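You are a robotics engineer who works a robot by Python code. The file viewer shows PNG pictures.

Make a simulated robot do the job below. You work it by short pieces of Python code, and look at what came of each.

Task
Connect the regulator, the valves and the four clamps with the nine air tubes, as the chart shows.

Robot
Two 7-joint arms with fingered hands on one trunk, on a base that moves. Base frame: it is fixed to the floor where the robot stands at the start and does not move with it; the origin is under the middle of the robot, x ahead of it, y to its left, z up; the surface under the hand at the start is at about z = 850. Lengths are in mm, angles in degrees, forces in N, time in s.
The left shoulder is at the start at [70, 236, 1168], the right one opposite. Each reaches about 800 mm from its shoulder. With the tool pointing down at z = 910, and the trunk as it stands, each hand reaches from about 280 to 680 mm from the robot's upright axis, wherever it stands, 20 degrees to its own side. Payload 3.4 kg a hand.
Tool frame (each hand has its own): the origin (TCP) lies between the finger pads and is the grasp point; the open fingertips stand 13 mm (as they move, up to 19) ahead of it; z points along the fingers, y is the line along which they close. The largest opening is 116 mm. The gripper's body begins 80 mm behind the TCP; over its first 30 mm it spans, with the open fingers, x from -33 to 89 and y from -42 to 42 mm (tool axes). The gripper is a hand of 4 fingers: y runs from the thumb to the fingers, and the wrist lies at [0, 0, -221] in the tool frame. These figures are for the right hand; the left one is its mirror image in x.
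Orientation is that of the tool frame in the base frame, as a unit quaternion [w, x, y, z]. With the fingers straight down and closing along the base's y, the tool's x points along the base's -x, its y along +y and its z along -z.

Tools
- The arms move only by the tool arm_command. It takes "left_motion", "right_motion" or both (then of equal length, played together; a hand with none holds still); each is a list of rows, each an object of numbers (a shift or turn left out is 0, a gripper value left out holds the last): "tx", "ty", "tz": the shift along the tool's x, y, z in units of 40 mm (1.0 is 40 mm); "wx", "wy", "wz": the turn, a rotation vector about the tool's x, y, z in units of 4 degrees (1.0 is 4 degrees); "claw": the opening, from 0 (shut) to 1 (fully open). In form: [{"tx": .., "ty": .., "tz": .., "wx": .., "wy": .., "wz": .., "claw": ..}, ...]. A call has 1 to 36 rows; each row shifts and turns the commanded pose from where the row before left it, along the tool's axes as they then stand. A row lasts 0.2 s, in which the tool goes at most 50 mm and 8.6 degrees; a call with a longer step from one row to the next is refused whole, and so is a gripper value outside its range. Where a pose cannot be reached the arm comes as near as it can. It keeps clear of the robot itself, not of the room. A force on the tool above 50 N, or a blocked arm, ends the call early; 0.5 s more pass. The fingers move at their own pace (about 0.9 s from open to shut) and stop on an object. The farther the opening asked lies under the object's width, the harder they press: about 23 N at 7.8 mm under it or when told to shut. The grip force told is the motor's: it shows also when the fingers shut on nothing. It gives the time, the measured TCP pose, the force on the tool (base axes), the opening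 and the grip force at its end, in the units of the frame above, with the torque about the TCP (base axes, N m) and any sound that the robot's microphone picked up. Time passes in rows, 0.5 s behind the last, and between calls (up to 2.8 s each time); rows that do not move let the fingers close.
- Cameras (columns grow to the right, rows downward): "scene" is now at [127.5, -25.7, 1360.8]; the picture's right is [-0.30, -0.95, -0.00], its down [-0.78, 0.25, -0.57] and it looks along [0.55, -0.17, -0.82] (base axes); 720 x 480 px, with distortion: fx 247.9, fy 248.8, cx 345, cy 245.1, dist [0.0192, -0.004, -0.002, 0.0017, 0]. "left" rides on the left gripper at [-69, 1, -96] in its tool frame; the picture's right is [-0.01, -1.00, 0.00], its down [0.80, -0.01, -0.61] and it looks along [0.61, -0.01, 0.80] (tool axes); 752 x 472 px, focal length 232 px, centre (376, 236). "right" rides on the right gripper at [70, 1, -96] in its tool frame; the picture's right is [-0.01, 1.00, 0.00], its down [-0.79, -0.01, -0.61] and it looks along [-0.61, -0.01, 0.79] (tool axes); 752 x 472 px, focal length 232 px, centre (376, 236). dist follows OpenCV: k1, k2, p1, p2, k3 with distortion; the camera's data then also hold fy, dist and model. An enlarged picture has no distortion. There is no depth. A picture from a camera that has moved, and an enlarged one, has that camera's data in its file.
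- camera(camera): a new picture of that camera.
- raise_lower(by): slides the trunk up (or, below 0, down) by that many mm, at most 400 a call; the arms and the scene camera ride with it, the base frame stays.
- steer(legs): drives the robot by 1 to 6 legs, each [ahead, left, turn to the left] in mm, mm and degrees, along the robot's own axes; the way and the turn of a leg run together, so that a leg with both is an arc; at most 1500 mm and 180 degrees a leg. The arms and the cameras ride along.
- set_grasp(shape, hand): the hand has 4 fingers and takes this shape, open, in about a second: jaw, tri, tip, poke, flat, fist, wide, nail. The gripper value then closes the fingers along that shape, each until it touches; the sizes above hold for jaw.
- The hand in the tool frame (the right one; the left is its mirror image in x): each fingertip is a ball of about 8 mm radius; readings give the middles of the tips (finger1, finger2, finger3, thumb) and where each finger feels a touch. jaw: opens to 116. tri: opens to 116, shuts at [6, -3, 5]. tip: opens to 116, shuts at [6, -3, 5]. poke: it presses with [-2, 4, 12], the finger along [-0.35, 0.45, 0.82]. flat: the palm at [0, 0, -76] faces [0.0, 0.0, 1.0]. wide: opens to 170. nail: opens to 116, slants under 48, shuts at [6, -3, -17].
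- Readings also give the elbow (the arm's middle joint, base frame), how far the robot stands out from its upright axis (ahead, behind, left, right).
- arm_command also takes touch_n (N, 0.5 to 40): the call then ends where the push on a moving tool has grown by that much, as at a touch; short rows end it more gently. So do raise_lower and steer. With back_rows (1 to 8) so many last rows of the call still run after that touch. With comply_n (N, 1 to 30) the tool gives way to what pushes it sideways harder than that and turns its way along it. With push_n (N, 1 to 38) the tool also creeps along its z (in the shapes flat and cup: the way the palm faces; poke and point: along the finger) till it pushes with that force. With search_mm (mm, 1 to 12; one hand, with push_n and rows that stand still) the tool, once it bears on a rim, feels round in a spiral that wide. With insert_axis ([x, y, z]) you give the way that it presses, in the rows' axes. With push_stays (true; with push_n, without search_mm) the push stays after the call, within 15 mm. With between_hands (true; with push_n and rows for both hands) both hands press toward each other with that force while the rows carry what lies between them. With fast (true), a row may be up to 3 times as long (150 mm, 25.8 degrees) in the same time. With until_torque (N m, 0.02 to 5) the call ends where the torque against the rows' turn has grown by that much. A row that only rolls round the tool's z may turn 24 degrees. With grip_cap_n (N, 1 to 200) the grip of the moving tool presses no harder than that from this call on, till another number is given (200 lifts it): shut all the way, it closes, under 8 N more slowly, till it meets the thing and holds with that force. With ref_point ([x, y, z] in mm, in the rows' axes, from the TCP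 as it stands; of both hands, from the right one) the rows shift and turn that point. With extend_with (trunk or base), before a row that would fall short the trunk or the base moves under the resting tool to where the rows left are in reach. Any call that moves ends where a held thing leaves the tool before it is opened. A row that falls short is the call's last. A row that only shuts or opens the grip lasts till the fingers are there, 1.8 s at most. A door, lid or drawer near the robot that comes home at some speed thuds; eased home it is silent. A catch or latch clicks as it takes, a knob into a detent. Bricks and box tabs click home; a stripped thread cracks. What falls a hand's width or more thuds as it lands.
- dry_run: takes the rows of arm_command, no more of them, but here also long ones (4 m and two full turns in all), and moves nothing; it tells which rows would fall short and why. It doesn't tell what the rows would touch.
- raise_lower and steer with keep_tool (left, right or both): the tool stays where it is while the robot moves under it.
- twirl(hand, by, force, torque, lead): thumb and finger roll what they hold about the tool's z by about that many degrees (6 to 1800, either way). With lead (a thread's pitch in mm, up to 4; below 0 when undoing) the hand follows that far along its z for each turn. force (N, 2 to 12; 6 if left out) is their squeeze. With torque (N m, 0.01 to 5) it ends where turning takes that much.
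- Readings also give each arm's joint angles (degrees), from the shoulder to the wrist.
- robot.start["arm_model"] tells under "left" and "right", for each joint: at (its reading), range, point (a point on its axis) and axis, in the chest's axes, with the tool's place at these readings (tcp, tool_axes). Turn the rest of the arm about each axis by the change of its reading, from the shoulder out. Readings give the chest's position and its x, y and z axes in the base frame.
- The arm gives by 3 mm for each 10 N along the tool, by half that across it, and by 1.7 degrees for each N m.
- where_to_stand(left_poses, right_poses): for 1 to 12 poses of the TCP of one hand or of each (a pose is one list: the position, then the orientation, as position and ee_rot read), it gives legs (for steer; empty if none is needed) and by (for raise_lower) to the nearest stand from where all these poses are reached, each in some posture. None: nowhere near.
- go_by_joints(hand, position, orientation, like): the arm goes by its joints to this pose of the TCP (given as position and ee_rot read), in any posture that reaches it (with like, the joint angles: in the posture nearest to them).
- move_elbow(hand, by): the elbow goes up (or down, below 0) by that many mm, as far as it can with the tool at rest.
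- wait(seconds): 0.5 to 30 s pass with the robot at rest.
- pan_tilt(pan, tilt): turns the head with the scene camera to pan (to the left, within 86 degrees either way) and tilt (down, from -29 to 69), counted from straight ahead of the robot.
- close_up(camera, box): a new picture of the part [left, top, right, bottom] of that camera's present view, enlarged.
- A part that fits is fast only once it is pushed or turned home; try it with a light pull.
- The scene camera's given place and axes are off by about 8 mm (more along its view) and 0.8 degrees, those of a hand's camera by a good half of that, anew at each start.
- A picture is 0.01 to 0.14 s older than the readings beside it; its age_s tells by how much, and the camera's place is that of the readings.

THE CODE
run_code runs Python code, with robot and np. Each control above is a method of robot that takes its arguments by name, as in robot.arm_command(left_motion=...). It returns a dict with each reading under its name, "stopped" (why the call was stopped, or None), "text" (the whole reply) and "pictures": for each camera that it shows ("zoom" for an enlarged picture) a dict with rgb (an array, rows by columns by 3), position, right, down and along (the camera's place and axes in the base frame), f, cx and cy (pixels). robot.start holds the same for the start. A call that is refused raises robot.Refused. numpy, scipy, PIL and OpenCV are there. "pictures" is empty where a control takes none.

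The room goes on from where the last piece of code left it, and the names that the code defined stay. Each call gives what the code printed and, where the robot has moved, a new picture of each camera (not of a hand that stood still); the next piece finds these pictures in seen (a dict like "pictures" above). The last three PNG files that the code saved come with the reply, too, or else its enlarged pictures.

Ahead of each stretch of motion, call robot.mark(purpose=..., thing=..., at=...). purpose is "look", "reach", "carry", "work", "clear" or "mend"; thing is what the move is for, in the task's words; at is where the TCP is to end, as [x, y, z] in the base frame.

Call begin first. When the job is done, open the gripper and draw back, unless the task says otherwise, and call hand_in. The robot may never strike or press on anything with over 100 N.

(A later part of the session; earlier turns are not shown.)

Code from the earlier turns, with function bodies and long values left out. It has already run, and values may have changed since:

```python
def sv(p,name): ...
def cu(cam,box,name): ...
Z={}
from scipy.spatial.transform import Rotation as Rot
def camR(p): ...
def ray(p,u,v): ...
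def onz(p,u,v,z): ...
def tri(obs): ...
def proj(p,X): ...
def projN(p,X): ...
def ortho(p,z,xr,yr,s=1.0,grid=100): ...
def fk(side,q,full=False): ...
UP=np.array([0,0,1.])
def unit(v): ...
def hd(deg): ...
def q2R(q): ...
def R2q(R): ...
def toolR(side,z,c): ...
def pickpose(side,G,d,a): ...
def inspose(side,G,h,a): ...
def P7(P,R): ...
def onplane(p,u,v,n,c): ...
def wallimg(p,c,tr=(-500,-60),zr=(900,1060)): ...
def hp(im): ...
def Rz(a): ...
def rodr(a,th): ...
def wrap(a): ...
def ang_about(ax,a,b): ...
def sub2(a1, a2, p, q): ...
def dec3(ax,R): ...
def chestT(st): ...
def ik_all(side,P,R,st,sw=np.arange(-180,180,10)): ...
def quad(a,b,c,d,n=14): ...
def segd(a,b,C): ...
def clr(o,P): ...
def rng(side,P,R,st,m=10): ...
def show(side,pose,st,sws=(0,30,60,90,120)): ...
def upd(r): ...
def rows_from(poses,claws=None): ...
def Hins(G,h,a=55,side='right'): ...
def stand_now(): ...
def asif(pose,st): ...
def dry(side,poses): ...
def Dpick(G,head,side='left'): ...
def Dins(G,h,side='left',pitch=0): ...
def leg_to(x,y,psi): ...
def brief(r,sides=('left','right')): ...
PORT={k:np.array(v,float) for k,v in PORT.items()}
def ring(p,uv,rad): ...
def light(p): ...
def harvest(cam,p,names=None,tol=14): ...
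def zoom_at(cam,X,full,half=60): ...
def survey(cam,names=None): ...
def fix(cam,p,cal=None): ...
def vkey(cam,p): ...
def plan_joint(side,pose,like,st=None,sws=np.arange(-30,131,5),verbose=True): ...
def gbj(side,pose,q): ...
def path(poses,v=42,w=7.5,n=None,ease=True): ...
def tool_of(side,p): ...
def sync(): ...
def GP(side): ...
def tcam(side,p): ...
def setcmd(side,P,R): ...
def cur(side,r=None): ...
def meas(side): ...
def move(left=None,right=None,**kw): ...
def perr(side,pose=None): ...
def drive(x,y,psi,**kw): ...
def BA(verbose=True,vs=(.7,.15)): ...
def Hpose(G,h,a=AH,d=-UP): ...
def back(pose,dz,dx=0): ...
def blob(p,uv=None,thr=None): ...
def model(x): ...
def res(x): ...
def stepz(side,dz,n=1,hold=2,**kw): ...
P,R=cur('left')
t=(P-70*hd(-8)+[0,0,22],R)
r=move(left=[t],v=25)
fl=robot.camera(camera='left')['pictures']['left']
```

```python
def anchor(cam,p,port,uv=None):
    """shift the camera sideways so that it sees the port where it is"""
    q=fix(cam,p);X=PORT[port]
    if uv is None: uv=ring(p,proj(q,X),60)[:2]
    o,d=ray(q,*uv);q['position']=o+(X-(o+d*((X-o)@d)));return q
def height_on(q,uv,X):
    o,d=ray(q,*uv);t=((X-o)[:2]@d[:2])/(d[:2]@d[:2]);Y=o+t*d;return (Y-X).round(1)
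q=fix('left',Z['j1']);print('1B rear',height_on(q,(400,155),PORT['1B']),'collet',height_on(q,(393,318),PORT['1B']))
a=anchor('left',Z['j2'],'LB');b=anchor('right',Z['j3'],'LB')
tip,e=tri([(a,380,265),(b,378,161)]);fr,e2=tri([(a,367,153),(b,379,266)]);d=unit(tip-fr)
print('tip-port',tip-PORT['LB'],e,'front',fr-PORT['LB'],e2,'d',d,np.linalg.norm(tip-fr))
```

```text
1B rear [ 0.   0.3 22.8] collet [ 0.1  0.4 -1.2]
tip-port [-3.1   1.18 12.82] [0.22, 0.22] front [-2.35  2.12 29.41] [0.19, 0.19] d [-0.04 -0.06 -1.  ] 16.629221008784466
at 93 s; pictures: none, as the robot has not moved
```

```python
def aligned(side,port,tip,d,h=2.5,gain=1.0):
    P,R=cur(side);ax=np.cross(d,-UP);Rc=Rot.from_rotvec(gain*unit(ax)*np.arcsin(np.linalg.norm(ax))).as_matrix() if np.linalg.norm(ax)>1e-4 else np.eye(3)
    return PORT[port]+[0,0,h]+Rc@(P-tip),Rc@R
t=aligned('right','LB',tip,d)
robot.mark(purpose="carry",thing="first black air tube, to clamp L port B",at=t[0].round().tolist())
r=move(right=[t],v=5,w=2,hold=1);brief(r,['right']);perr('right')
Z['j2']=zoom_at('left',PORT['LB']+[0,0,15],fl,45);sv(Z['j2'],'b.png')
Z['j3']=cu('right',[316,110,446,220],'c.png')
```

```text
t 94.5 stopped: None | base [-20.5, 129.1, 9.9] chest z 1226.8
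  right [577.4, 289.4, 977.4] F [-0.7, 0.3, 0.2] w 4.0 gf 10.4 q [ 74.  20. -85.  80.  60. -43. -68.] E [ 352. -113. 1158.]
  > right_touch: [[18.6, 5.9, 5.4], -, -, [18.5, -5.6, 4.1]]
  > right joints allow a turn about the tool's z of: [280.0, -120.0]
  err right [-1.7  1.1 -0.9] [-0.1  0.3 -0.2]
at 94 s; pictures: scene, right, b.png, c.png
```

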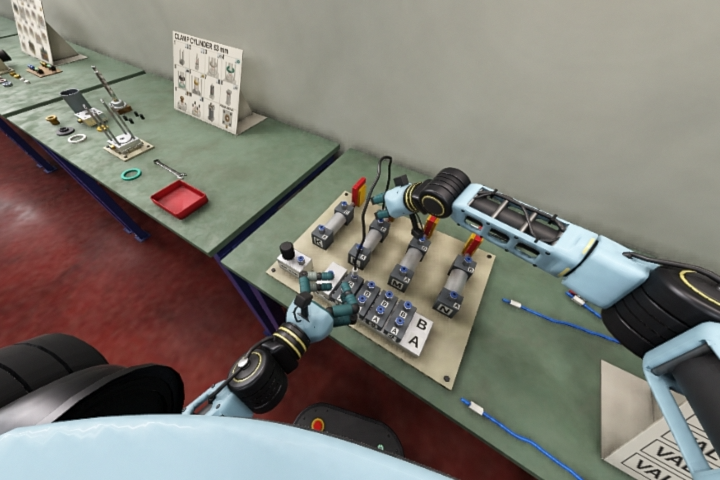

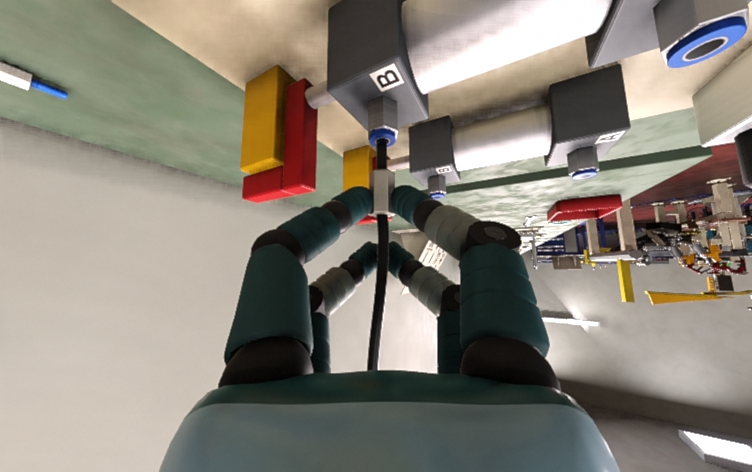

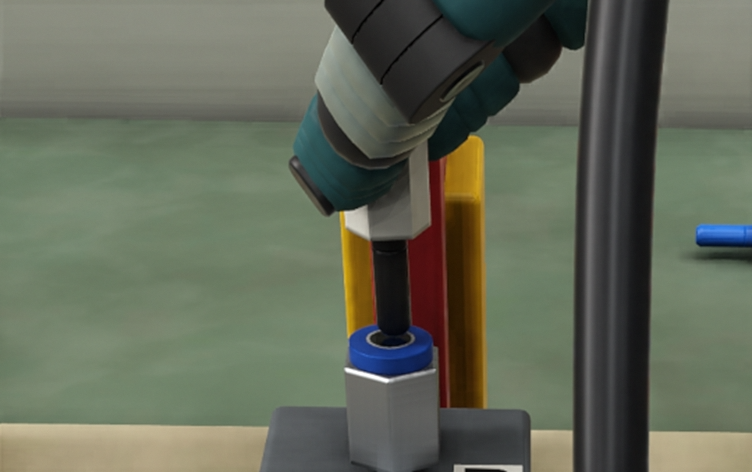

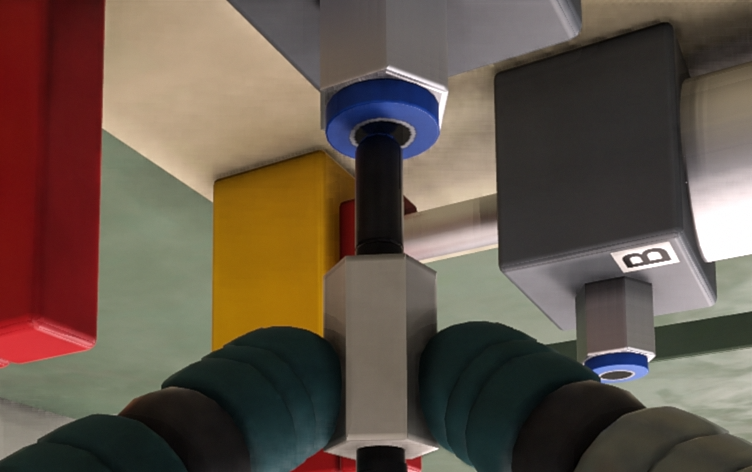

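```python
a=anchor('left',Z['j2'],'LB',(390,339));b=anchor('right',Z['j3'],'LB',(383,133))
tip,e=tri([(a,394,329),(b,379,146)]);off=tip-PORT['LB'];print(off,e)
def push_in(side,off,first=5.0):
    P,R=cur(side);P1=P-[off[0],off[1],0]+[0,0,-max(0,off[2]-1.5)];P2=P-off+[0,0,-first-1.2]
    r=move(**{side:[(P1,R),(P2,R)]},v=2.2,touch_n=7.5,check=False)
    print(' enter',r['stopped'],r[side+'_position'],r[side+'_ft_force'],'depth cmd',first+1.2)
    if r['stopped']: return r
    P3=P-off+[0,0,-14-6.5]
    r=move(**{side:[(P3,R)]},v=2.5,hold=2,check=False)
    print(' home',r['stopped'],r[side+'_position'],r.get(side+'_mean force'),'depth',round((P-off)[2]-r[side+'_position'][2],1),'gf',r[side+'_grip_force'],[l for l in r['text'].split('\n') if 'sound' in l]);return r
robot.mark(purpose="work",thing="push the first black air tube into clamp L port B",at=(cur('right')[0]-[0,0,17]).round().tolist())
r=push_in('right',off)
Z['j2']=zoom_at('left',PORT['LB']+[0,0,15],fl,45);sv(Z['j2'],'b.png')
Z['j3']=cu('right',[316,110,446,220],'c.png')
```

```text
[ 0.12 -0.71  1.79] [0.18, 0.18]
 enter None [578.3, 288.2, 971.8] [-0.1, -0.2, 2.8] depth cmd 6.2
 home None [578.0, 289.9, 958.9] [0.53, -0.74, 8.15] depth 17.6 gf 23.0 []
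at 98 s; pictures: scene, right, b.png, c.png
```

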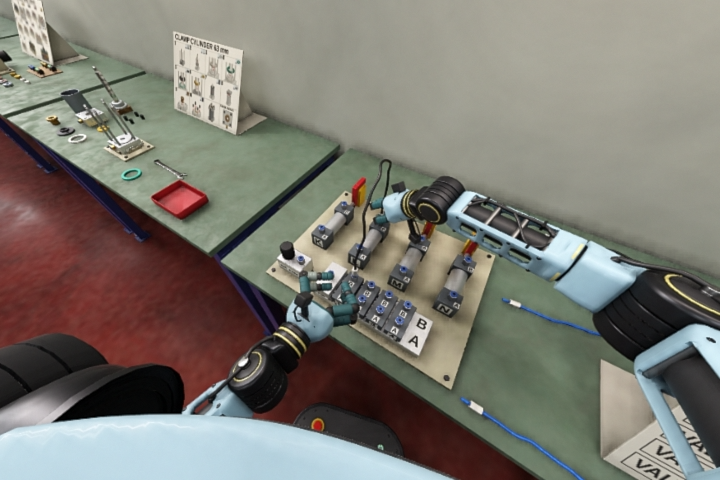

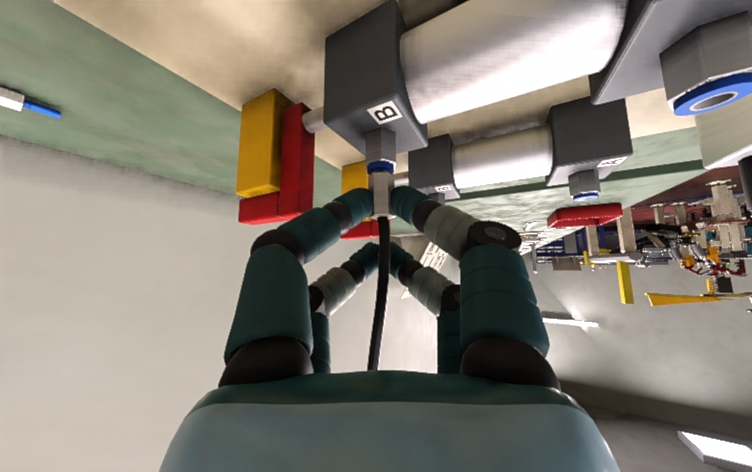

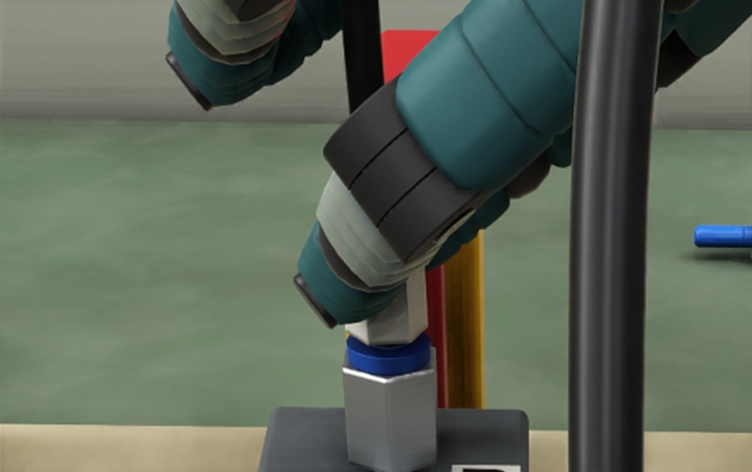

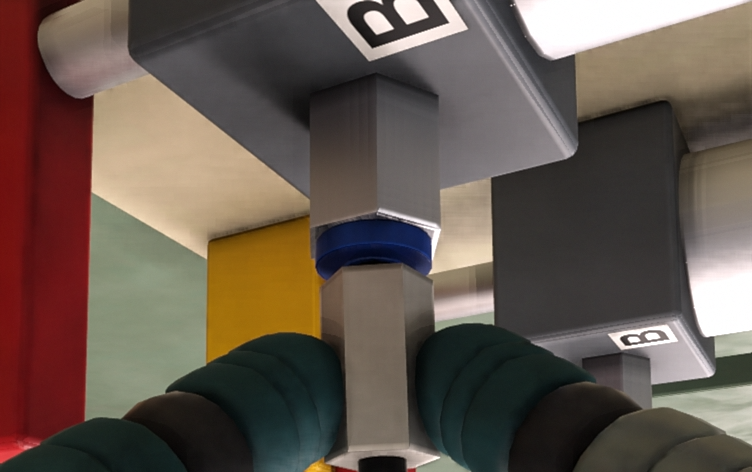

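```python
r=stepz('right',-3,2)
Z['j3']=cu('right',[316,110,446,220],'c.png')
```

```text
99.4 None [577.6, 289.3, 961.7] [0.97, -1.04, 12.36] 22.7 [[18.4, 6.4, 5.4], None, None, [18.2, -6.3, 4.2]] []
at 99 s; pictures: scene, c.png
```

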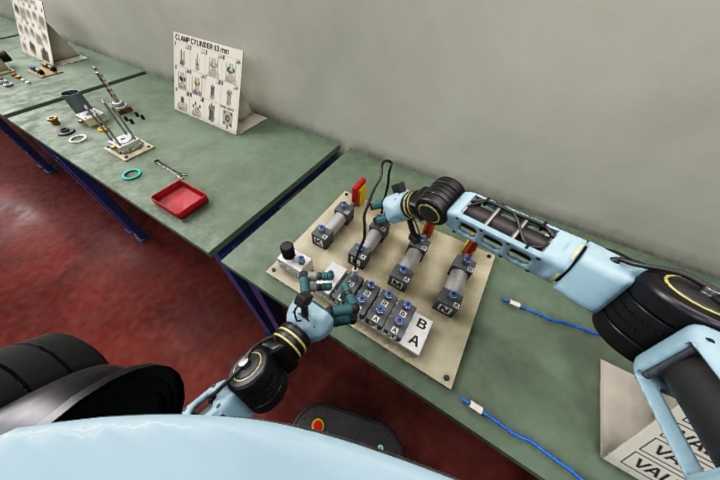

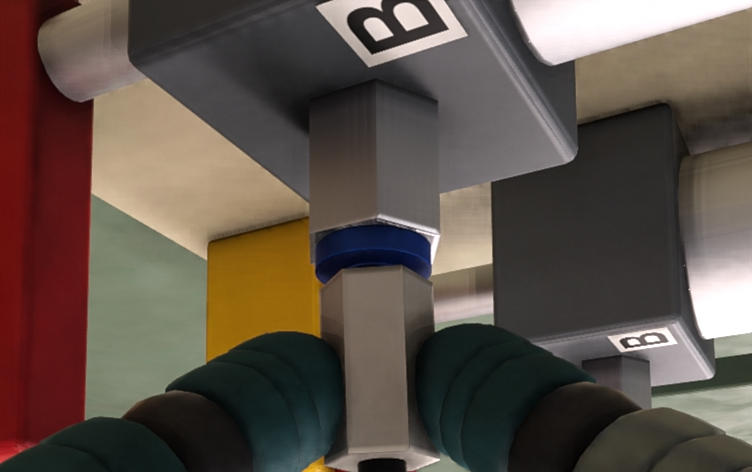

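```python
r=stepz('right',-2.5,1)
Z['j3']=cu('right',[316,110,446,220],'c.png')
```

```text
100.6 None [577.5, 289.3, 961.3] [1.17, -0.92, 16.01] 23.3 [[17.9, 5.6, 5.5], None, None, [17.8, -5.7, 3.9]] []
at 101 s; pictures: scene, c.png
```

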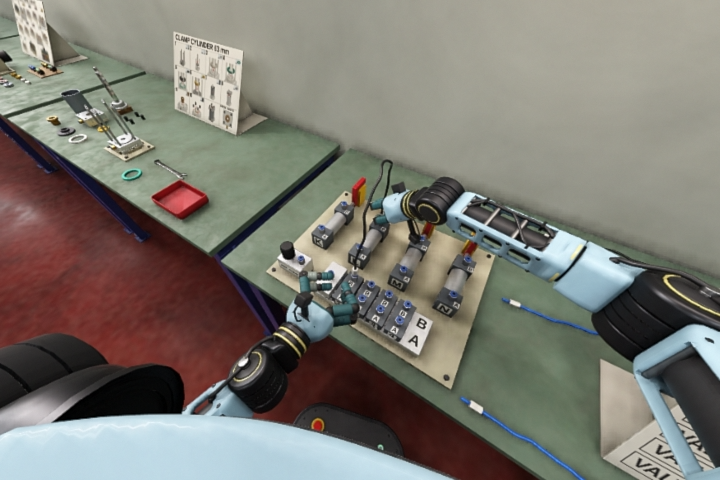

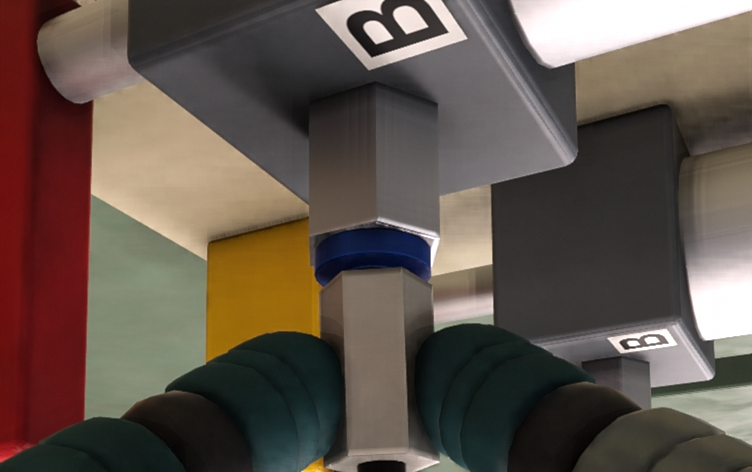

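```python
r=stepz('right',15,3,hold=1)
Z['j3']=cu('right',[316,110,446,220],'c.png')
```

```text
102.0 None [579.1, 290.1, 964.2] [0.4, -0.3, -1.9] 20.9 [[18.9, 5.6, 5.4], None, None, [20.3, -5.6, 3.4]] []
at 102 s; pictures: scene, right, c.png
```

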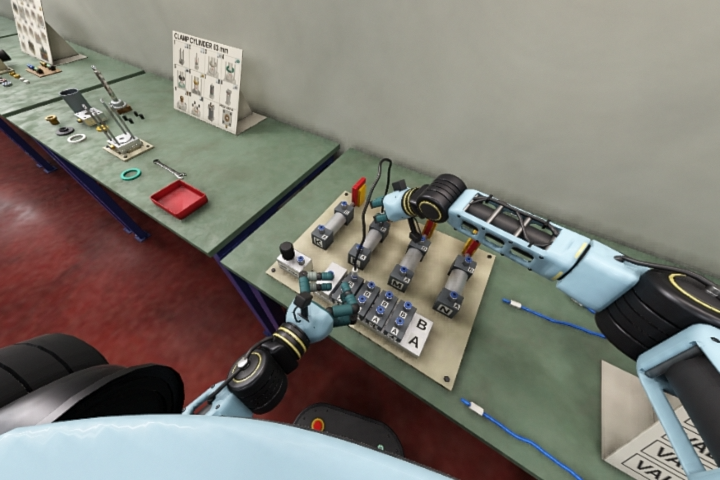

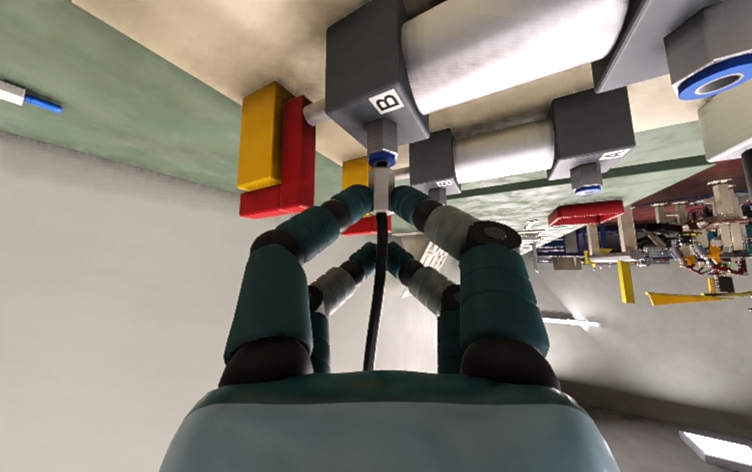

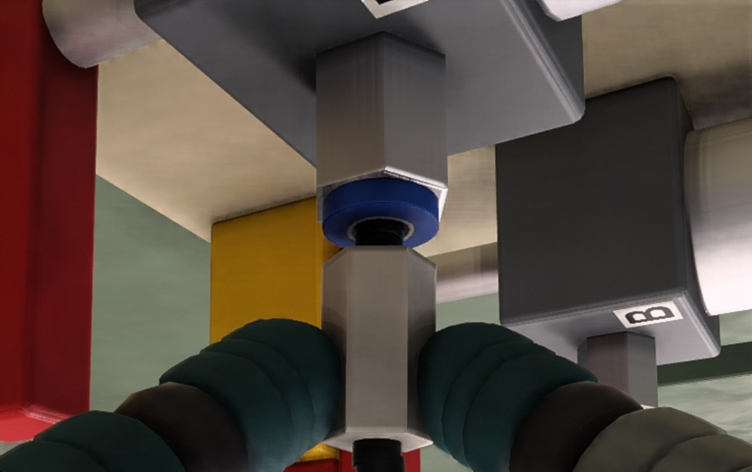

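```python
print([l for l in r['text'].split('\n') if not l.startswith(('left_','right_'))])
robot.mark(purpose="work",thing="try the first black air tube in clamp L port B",at=(cur('right')[0]+[0,0,2]).round().tolist())
r=stepz('right',2,1,hold=3)
Z['j3']=cu('right',[316,110,446,220],'c.png')
```

```text
['time: 102.0', "right joints allow a turn about the tool's z of: [280.0, -150.0]", 'trunk travel left (down, up): [-735.0, 205.0]', 'robot x, y, heading: [-20.5, 129.1, 9.9]', 'stands out: [652.0, 263.0, 395.0, 367.0]', 'chest position: [-18.2, 129.2, 1227.2]', 'chest axes: [[0.9857, 0.1686, -0.0028], [-0.1686, 0.9857, -0.0003], [0.0027, 0.0008, 1.0]]', 'head pan, tilt: [15.0, 52.1]']
103.4 None [580.0, 288.6, 964.9] [-0.59, -0.92, -2.22] 22.6 [[18.9, 6.5, 5.0], None, None, [18.9, -5.8, 4.7]] []
at 103 s; pictures: scene, c.png
```

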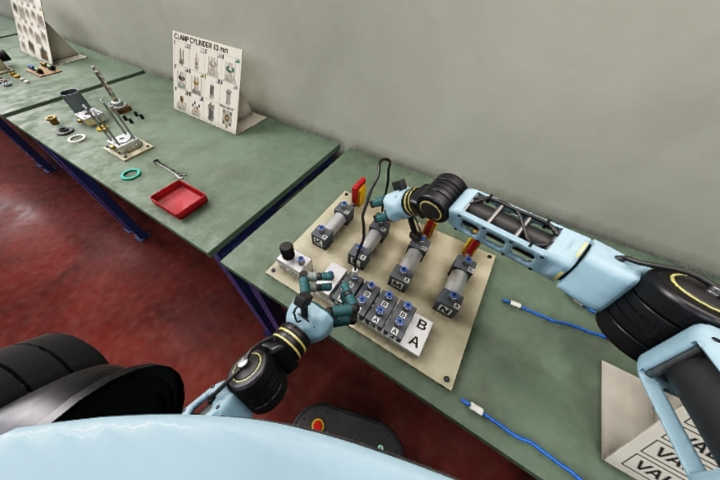

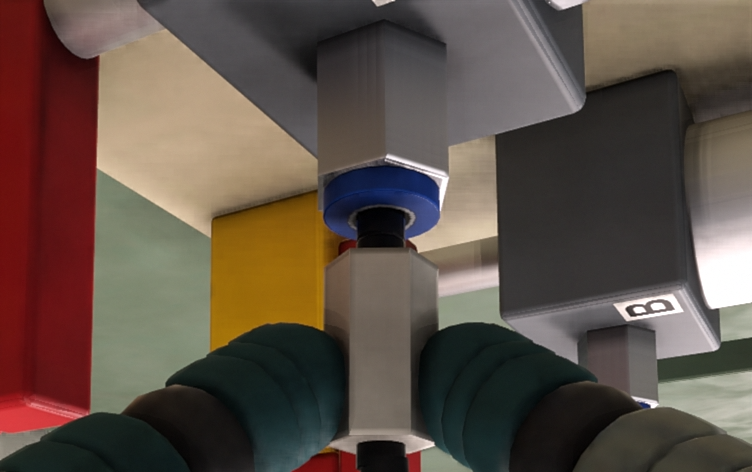

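```python
robot.mark(purpose="mend",thing="push the first black air tube home in clamp L port B",at=(cur('right')[0]+[0,0,-8]).round().tolist())
def extra(r):
    known=('time','left_','right_','trunk travel','robot x','stands out','chest','head pan','left joints','right joints')
    return [l for l in r['text'].split('\n') if not l.startswith(known)]
r=stepz('right',-17,6);print(extra(r));Z['j3']=cu('right',[336,135,426,205],'a.png')
r=stepz('right',-3,2);print(extra(r));Z['j3']=cu('right',[336,135,426,205],'b.png')
if r['right_mean force'][2]<23:
    r=stepz('right',-3,2);print(extra(r));Z['j3']=cu('right',[336,135,426,205],'c.png')
```

```text
105.1 None [576.9, 290.3, 959.7] [1.0, -0.79, 14.16] 22.8 [[18.1, 6.4, 4.4], None, None, [17.1, -5.7, 3.2]] []
[]
106.0 None [577.1, 290.7, 959.3] [1.0, -1.11, 18.66] 22.4 [[17.4, 6.2, 3.7], None, None, [17.9, -6.1, 4.3]] []
[]
106.9 None [576.4, 290.4, 957.3] [2.28, -0.12, 22.42] 23.0 [[17.4, 5.5, 3.8], None, None, [18.2, -5.7, 4.6]] []
[]
at 107 s; pictures: scene, right, left, a.png, b.png, c.png
```

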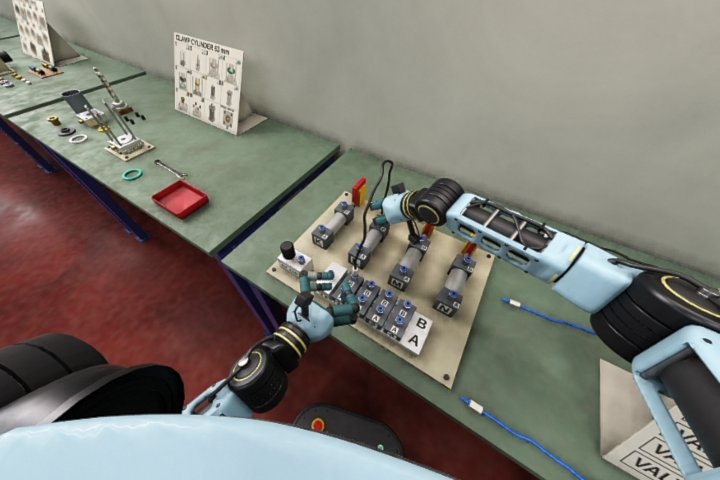

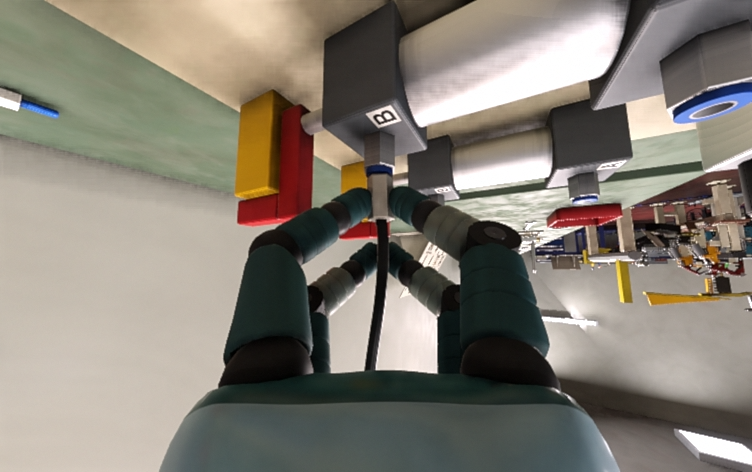

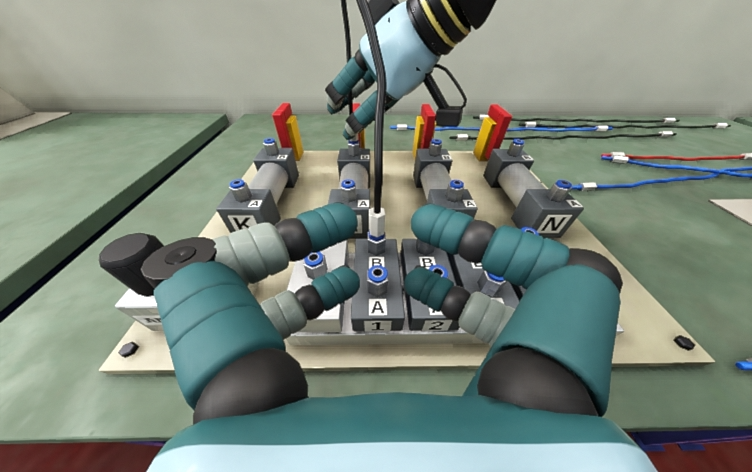

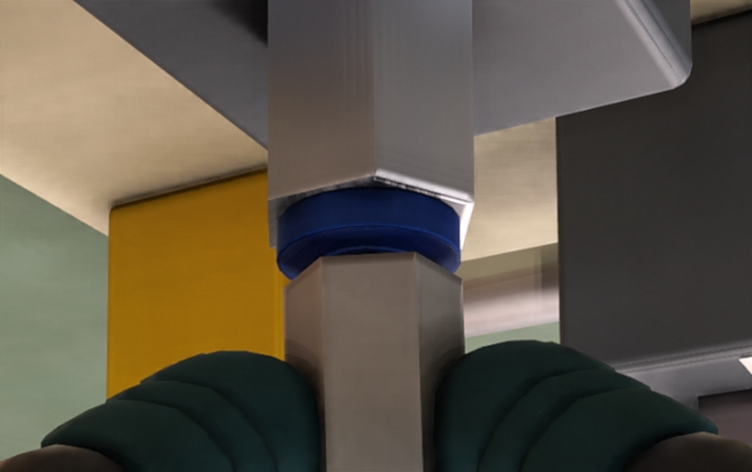

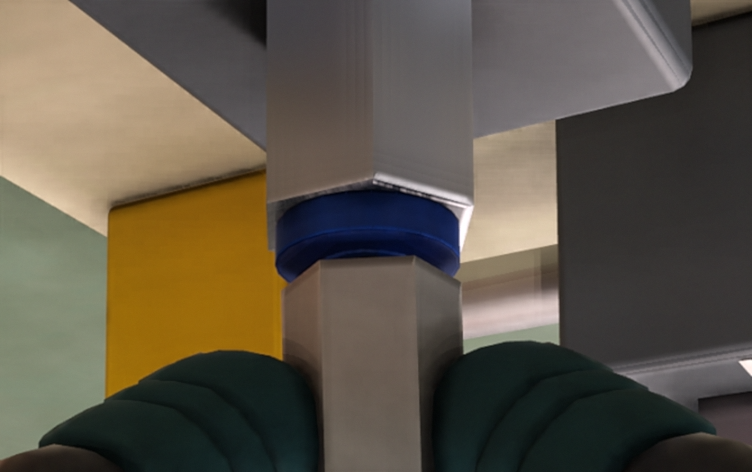

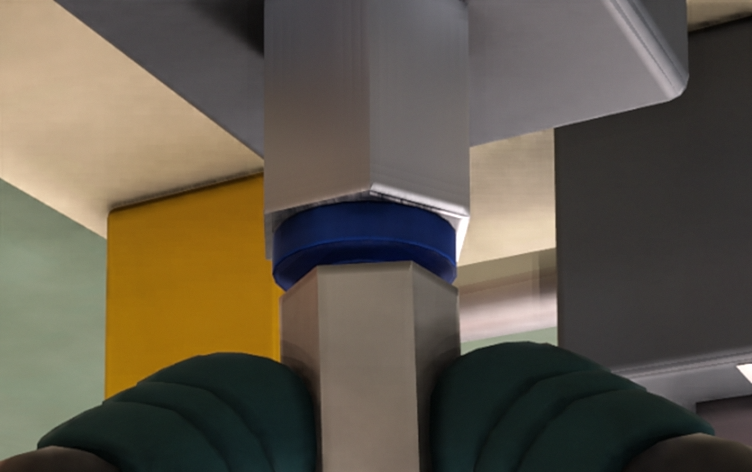

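```python
r=stepz('right',-2.5,2);print(extra(r));Z['j3']=cu('right',[336,135,426,205],'a.png')
```

```text
107.8 None [576.2, 290.5, 957.2] [1.54, -0.39, 28.03] 22.8 [[18.4, 5.8, 4.6], None, None, [18.4, -5.3, 4.1]] []
[]
at 108 s; pictures: scene, a.png
```

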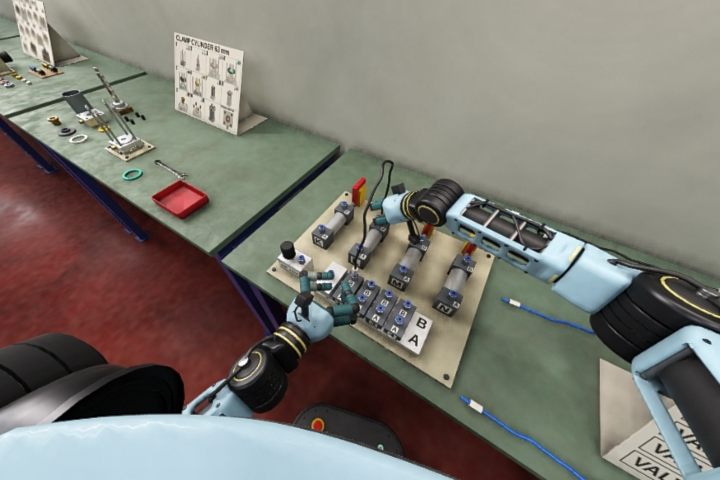

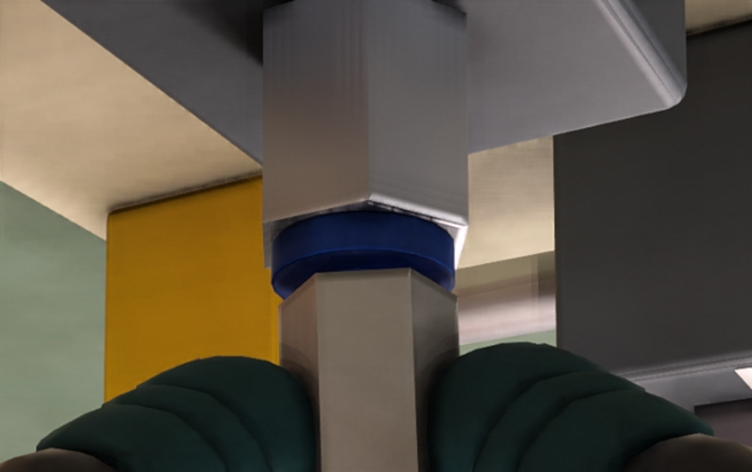

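```python
robot.mark(purpose="work",thing="try the first black air tube in clamp L port B",at=(meas('right')[0]+[0,0,5]).round().tolist())
r=stepz('right',16,4);Z['j3']=cu('right',[336,135,426,205],'a.png')
r=stepz('right',3,2);Z['j3']=cu('right',[336,135,426,205],'b.png')
if r['right_mean force'][2]>-4:
    r=stepz('right',3,2);Z['j3']=cu('right',[336,135,426,205],'c.png')
```

```text
109.5 None [577.6, 290.6, 959.7] [1.6, -0.38, 1.65] 22.9 [[17.9, 5.7, 3.3], None, None, [19.0, -5.9, 4.0]] []
110.9 None [578.3, 289.4, 960.9] [0.44, -0.19, -0.11] 10.8 [[17.5, 6.5, 4.4], None, None, [19.1, -6.0, 4.1]] []
112.3 None [578.5, 290.3, 961.6] [-0.89, -0.78, -2.39] 23.2 [[18.0, 5.8, 4.8], None, None, [19.2, -6.3, 3.0]] []
at 112 s; pictures: scene, right, left, a.png, b.png, c.png
```

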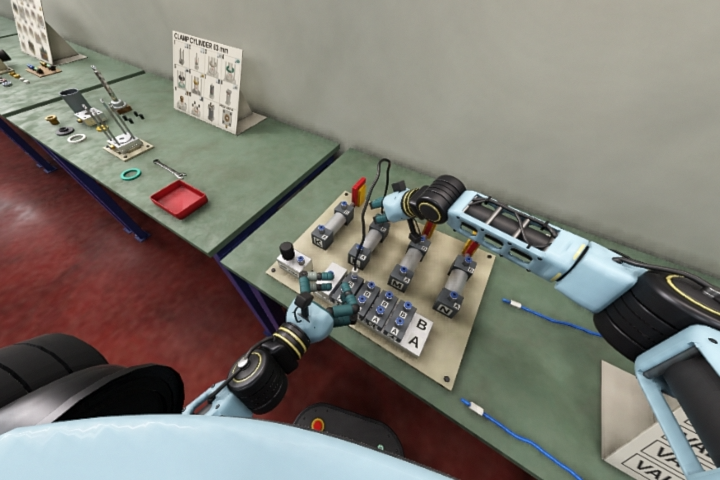

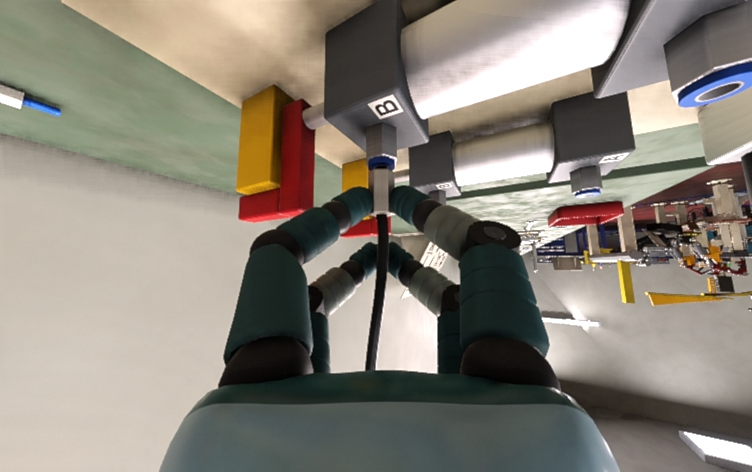

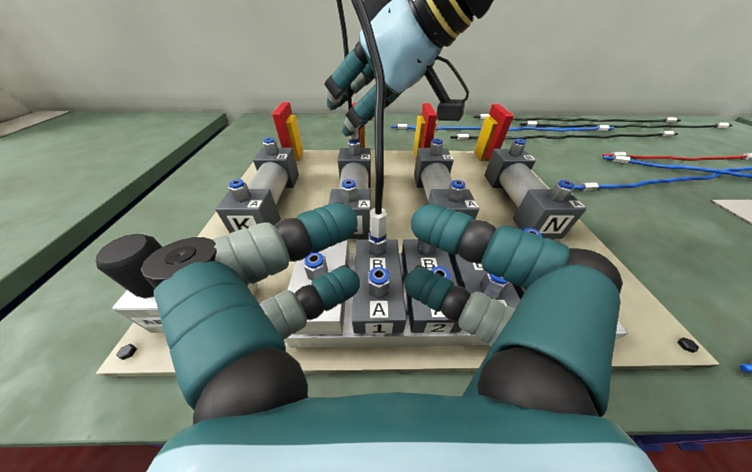

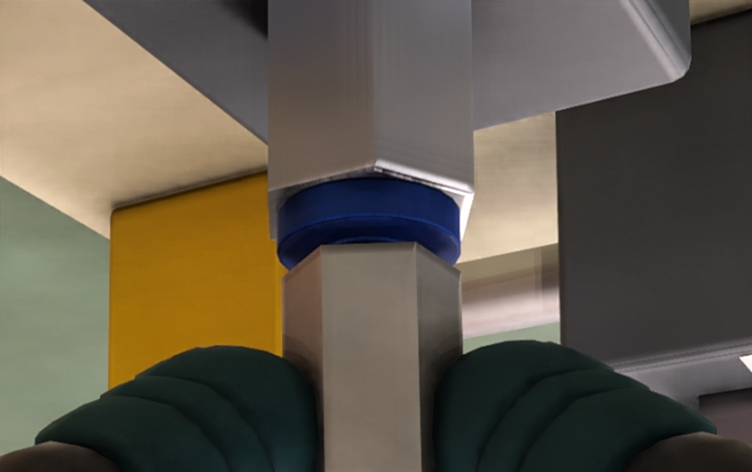

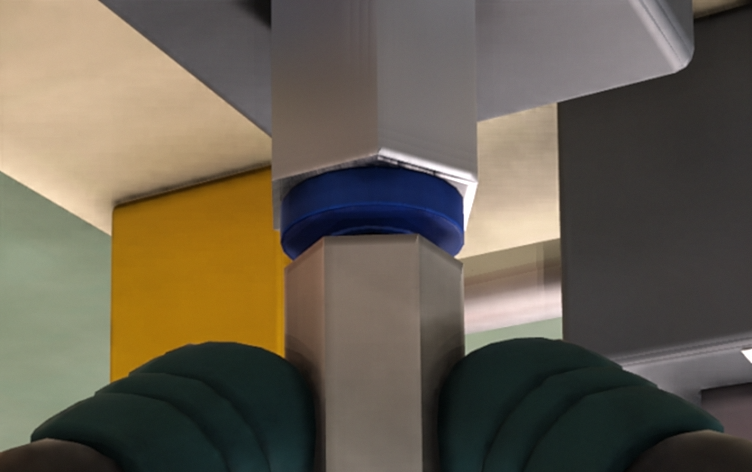

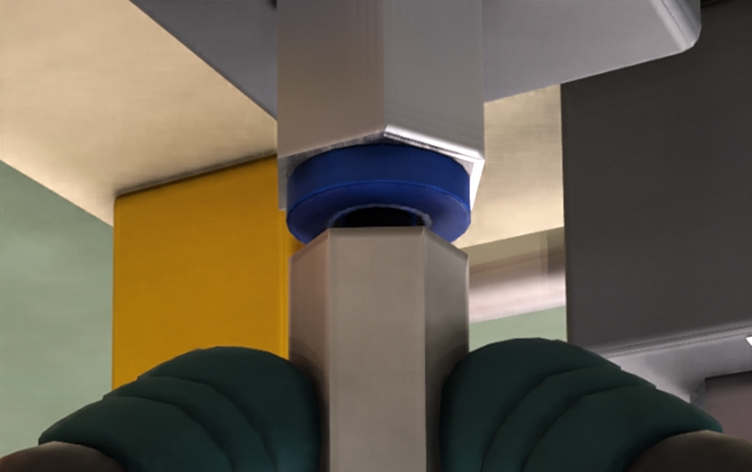

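```python
robot.mark(purpose="mend",thing="push the first black air tube home in clamp L port B",at=(meas('right')[0]+[0,0,-6]).round().tolist())
r=stepz('right',-22,6);print(extra(r));Z['j3']=cu('right',[336,135,426,205],'a.png')
r=stepz('right',-3,2);print(extra(r));Z['j3']=cu('right',[336,135,426,205],'b.png')
if r['right_mean force'][2]<35:
    r=stepz('right',-3,2);print(extra(r));Z['j3']=cu('right',[336,135,426,205],'c.png')
```

```text
114.0 None [576.7, 290.6, 956.6] [1.91, 0.1, 26.78] 22.7 [[17.8, 5.9, 4.1], None, None, [16.6, -6.3, 2.3]] []
[]
114.9 None [576.1, 290.1, 956.2] [1.78, -0.25, 30.73] 23.2 [[17.7, 5.9, 4.5], None, None, [16.8, -5.8, 4.1]] []
[]
115.8 None [576.1, 289.2, 952.0] [2.21, -1.32, 29.93] 23.1 [[17.5, 6.2, 3.9], None, None, [17.9, -5.8, 3.2]] []
[]
at 116 s; pictures: scene, right, left, a.png, b.png, c.png
```

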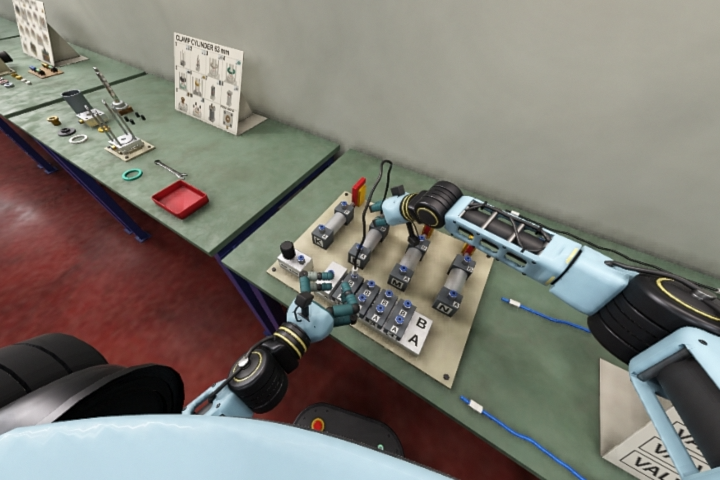

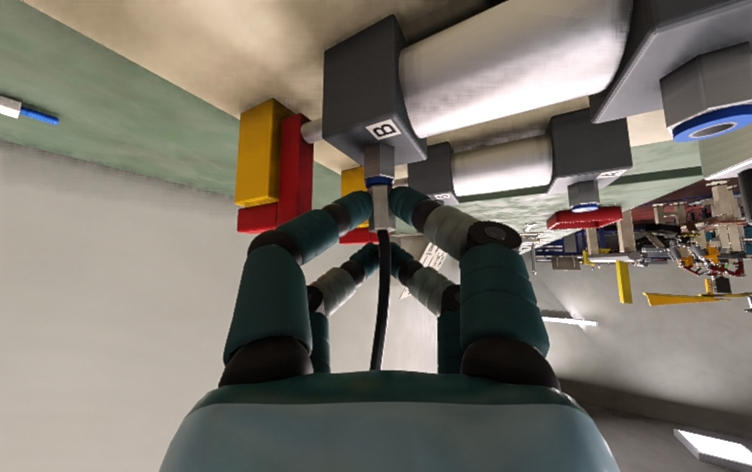

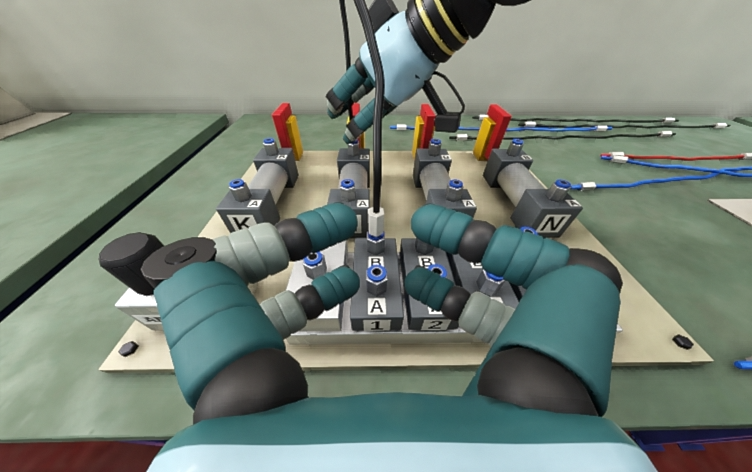

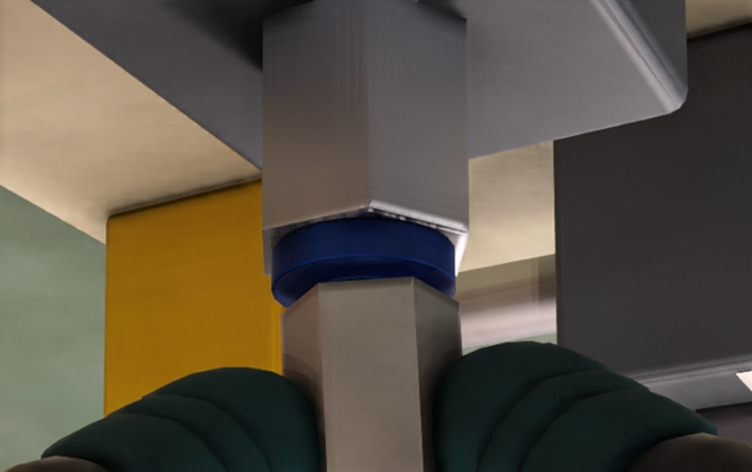

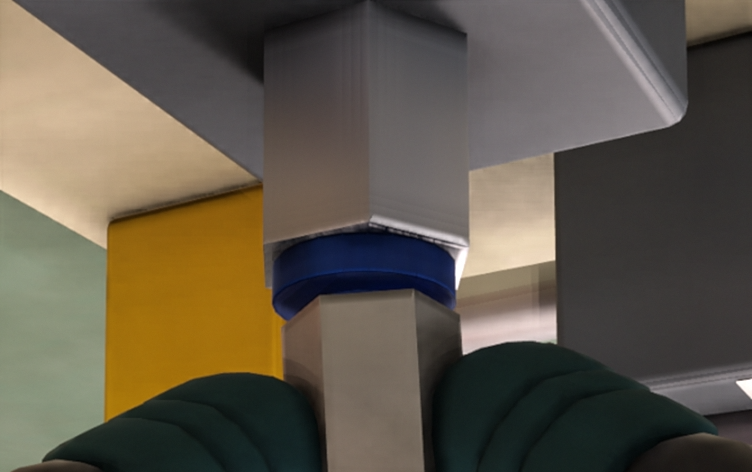

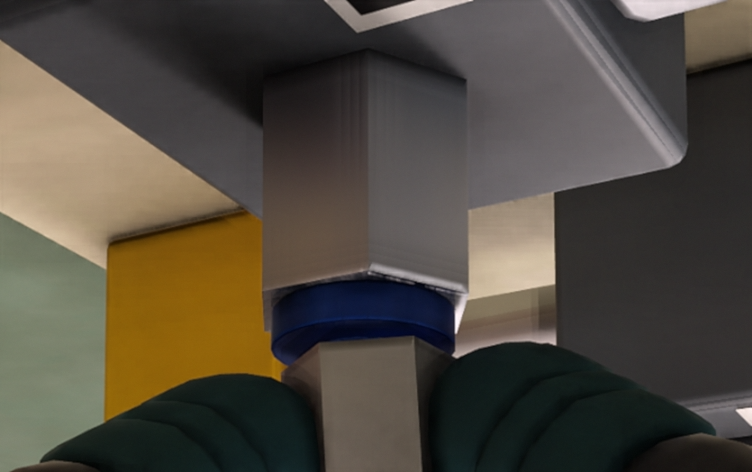

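```python
robot.mark(purpose="work",thing="try the first black air tube in clamp L port B",at=(meas('right')[0]+[0,0,30]).round().tolist())
r=stepz('right',14,3,hold=0)
r=upd(robot.arm_command(right_motion=[{"claw":20/116}]))
r=stepz('right',27,2,hold=0)
Z['j3']=cu('right',[316,80,446,240],'a.png');Z['j2']=zoom_at('left',PORT['LB']+[0,0,25],fl,45);sv(Z['j2'],'b.png')
```

```text
116.8 None [578.3, 290.6, 953.6] [-0.8, -1.1, 5.2] 23.3 [[18.3, 5.7, 4.7], None, None, [17.8, -6.3, 3.3]] []
119.6 None [577.7, 290.5, 978.8] [-0.1, 0.1, -0.7] 0.0 None []
at 120 s; pictures: scene, right, a.png, b.png
```

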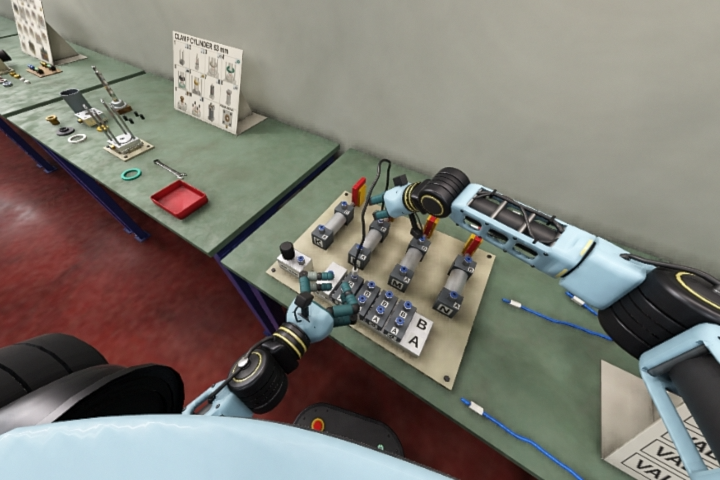

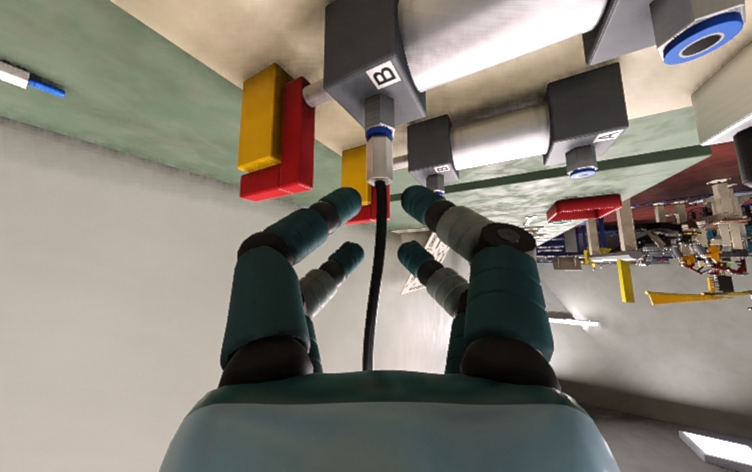

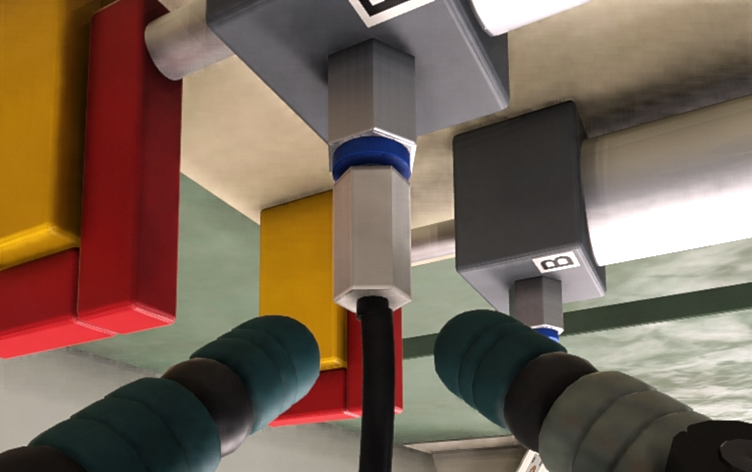

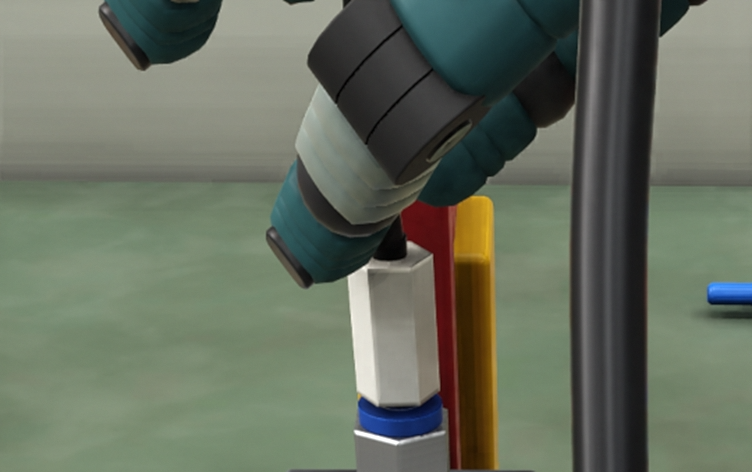

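```python
r=upd(robot.arm_command(right_motion=[{"claw":0.0},{"tz":0}]));print(r['right_grip_force'],r.get('right_touch'))
Z['j3']=cu('right',[336,100,426,200],'a.png')
r=stepz('right',3,2);Z['j3']=cu('right',[336,100,426,200],'b.png')
r=stepz('right',2,1);Z['j3']=cu('right',[336,100,426,200],'c.png')
```

```text
19.9 None
122.5 None [578.7, 290.0, 980.0] [-0.51, -0.59, -1.61] 22.7 None []
123.2 None [578.6, 289.6, 981.3] [-0.47, -0.3, -5.32] 22.6 None []
at 123 s; pictures: scene, right, a.png, b.png, c.png
```

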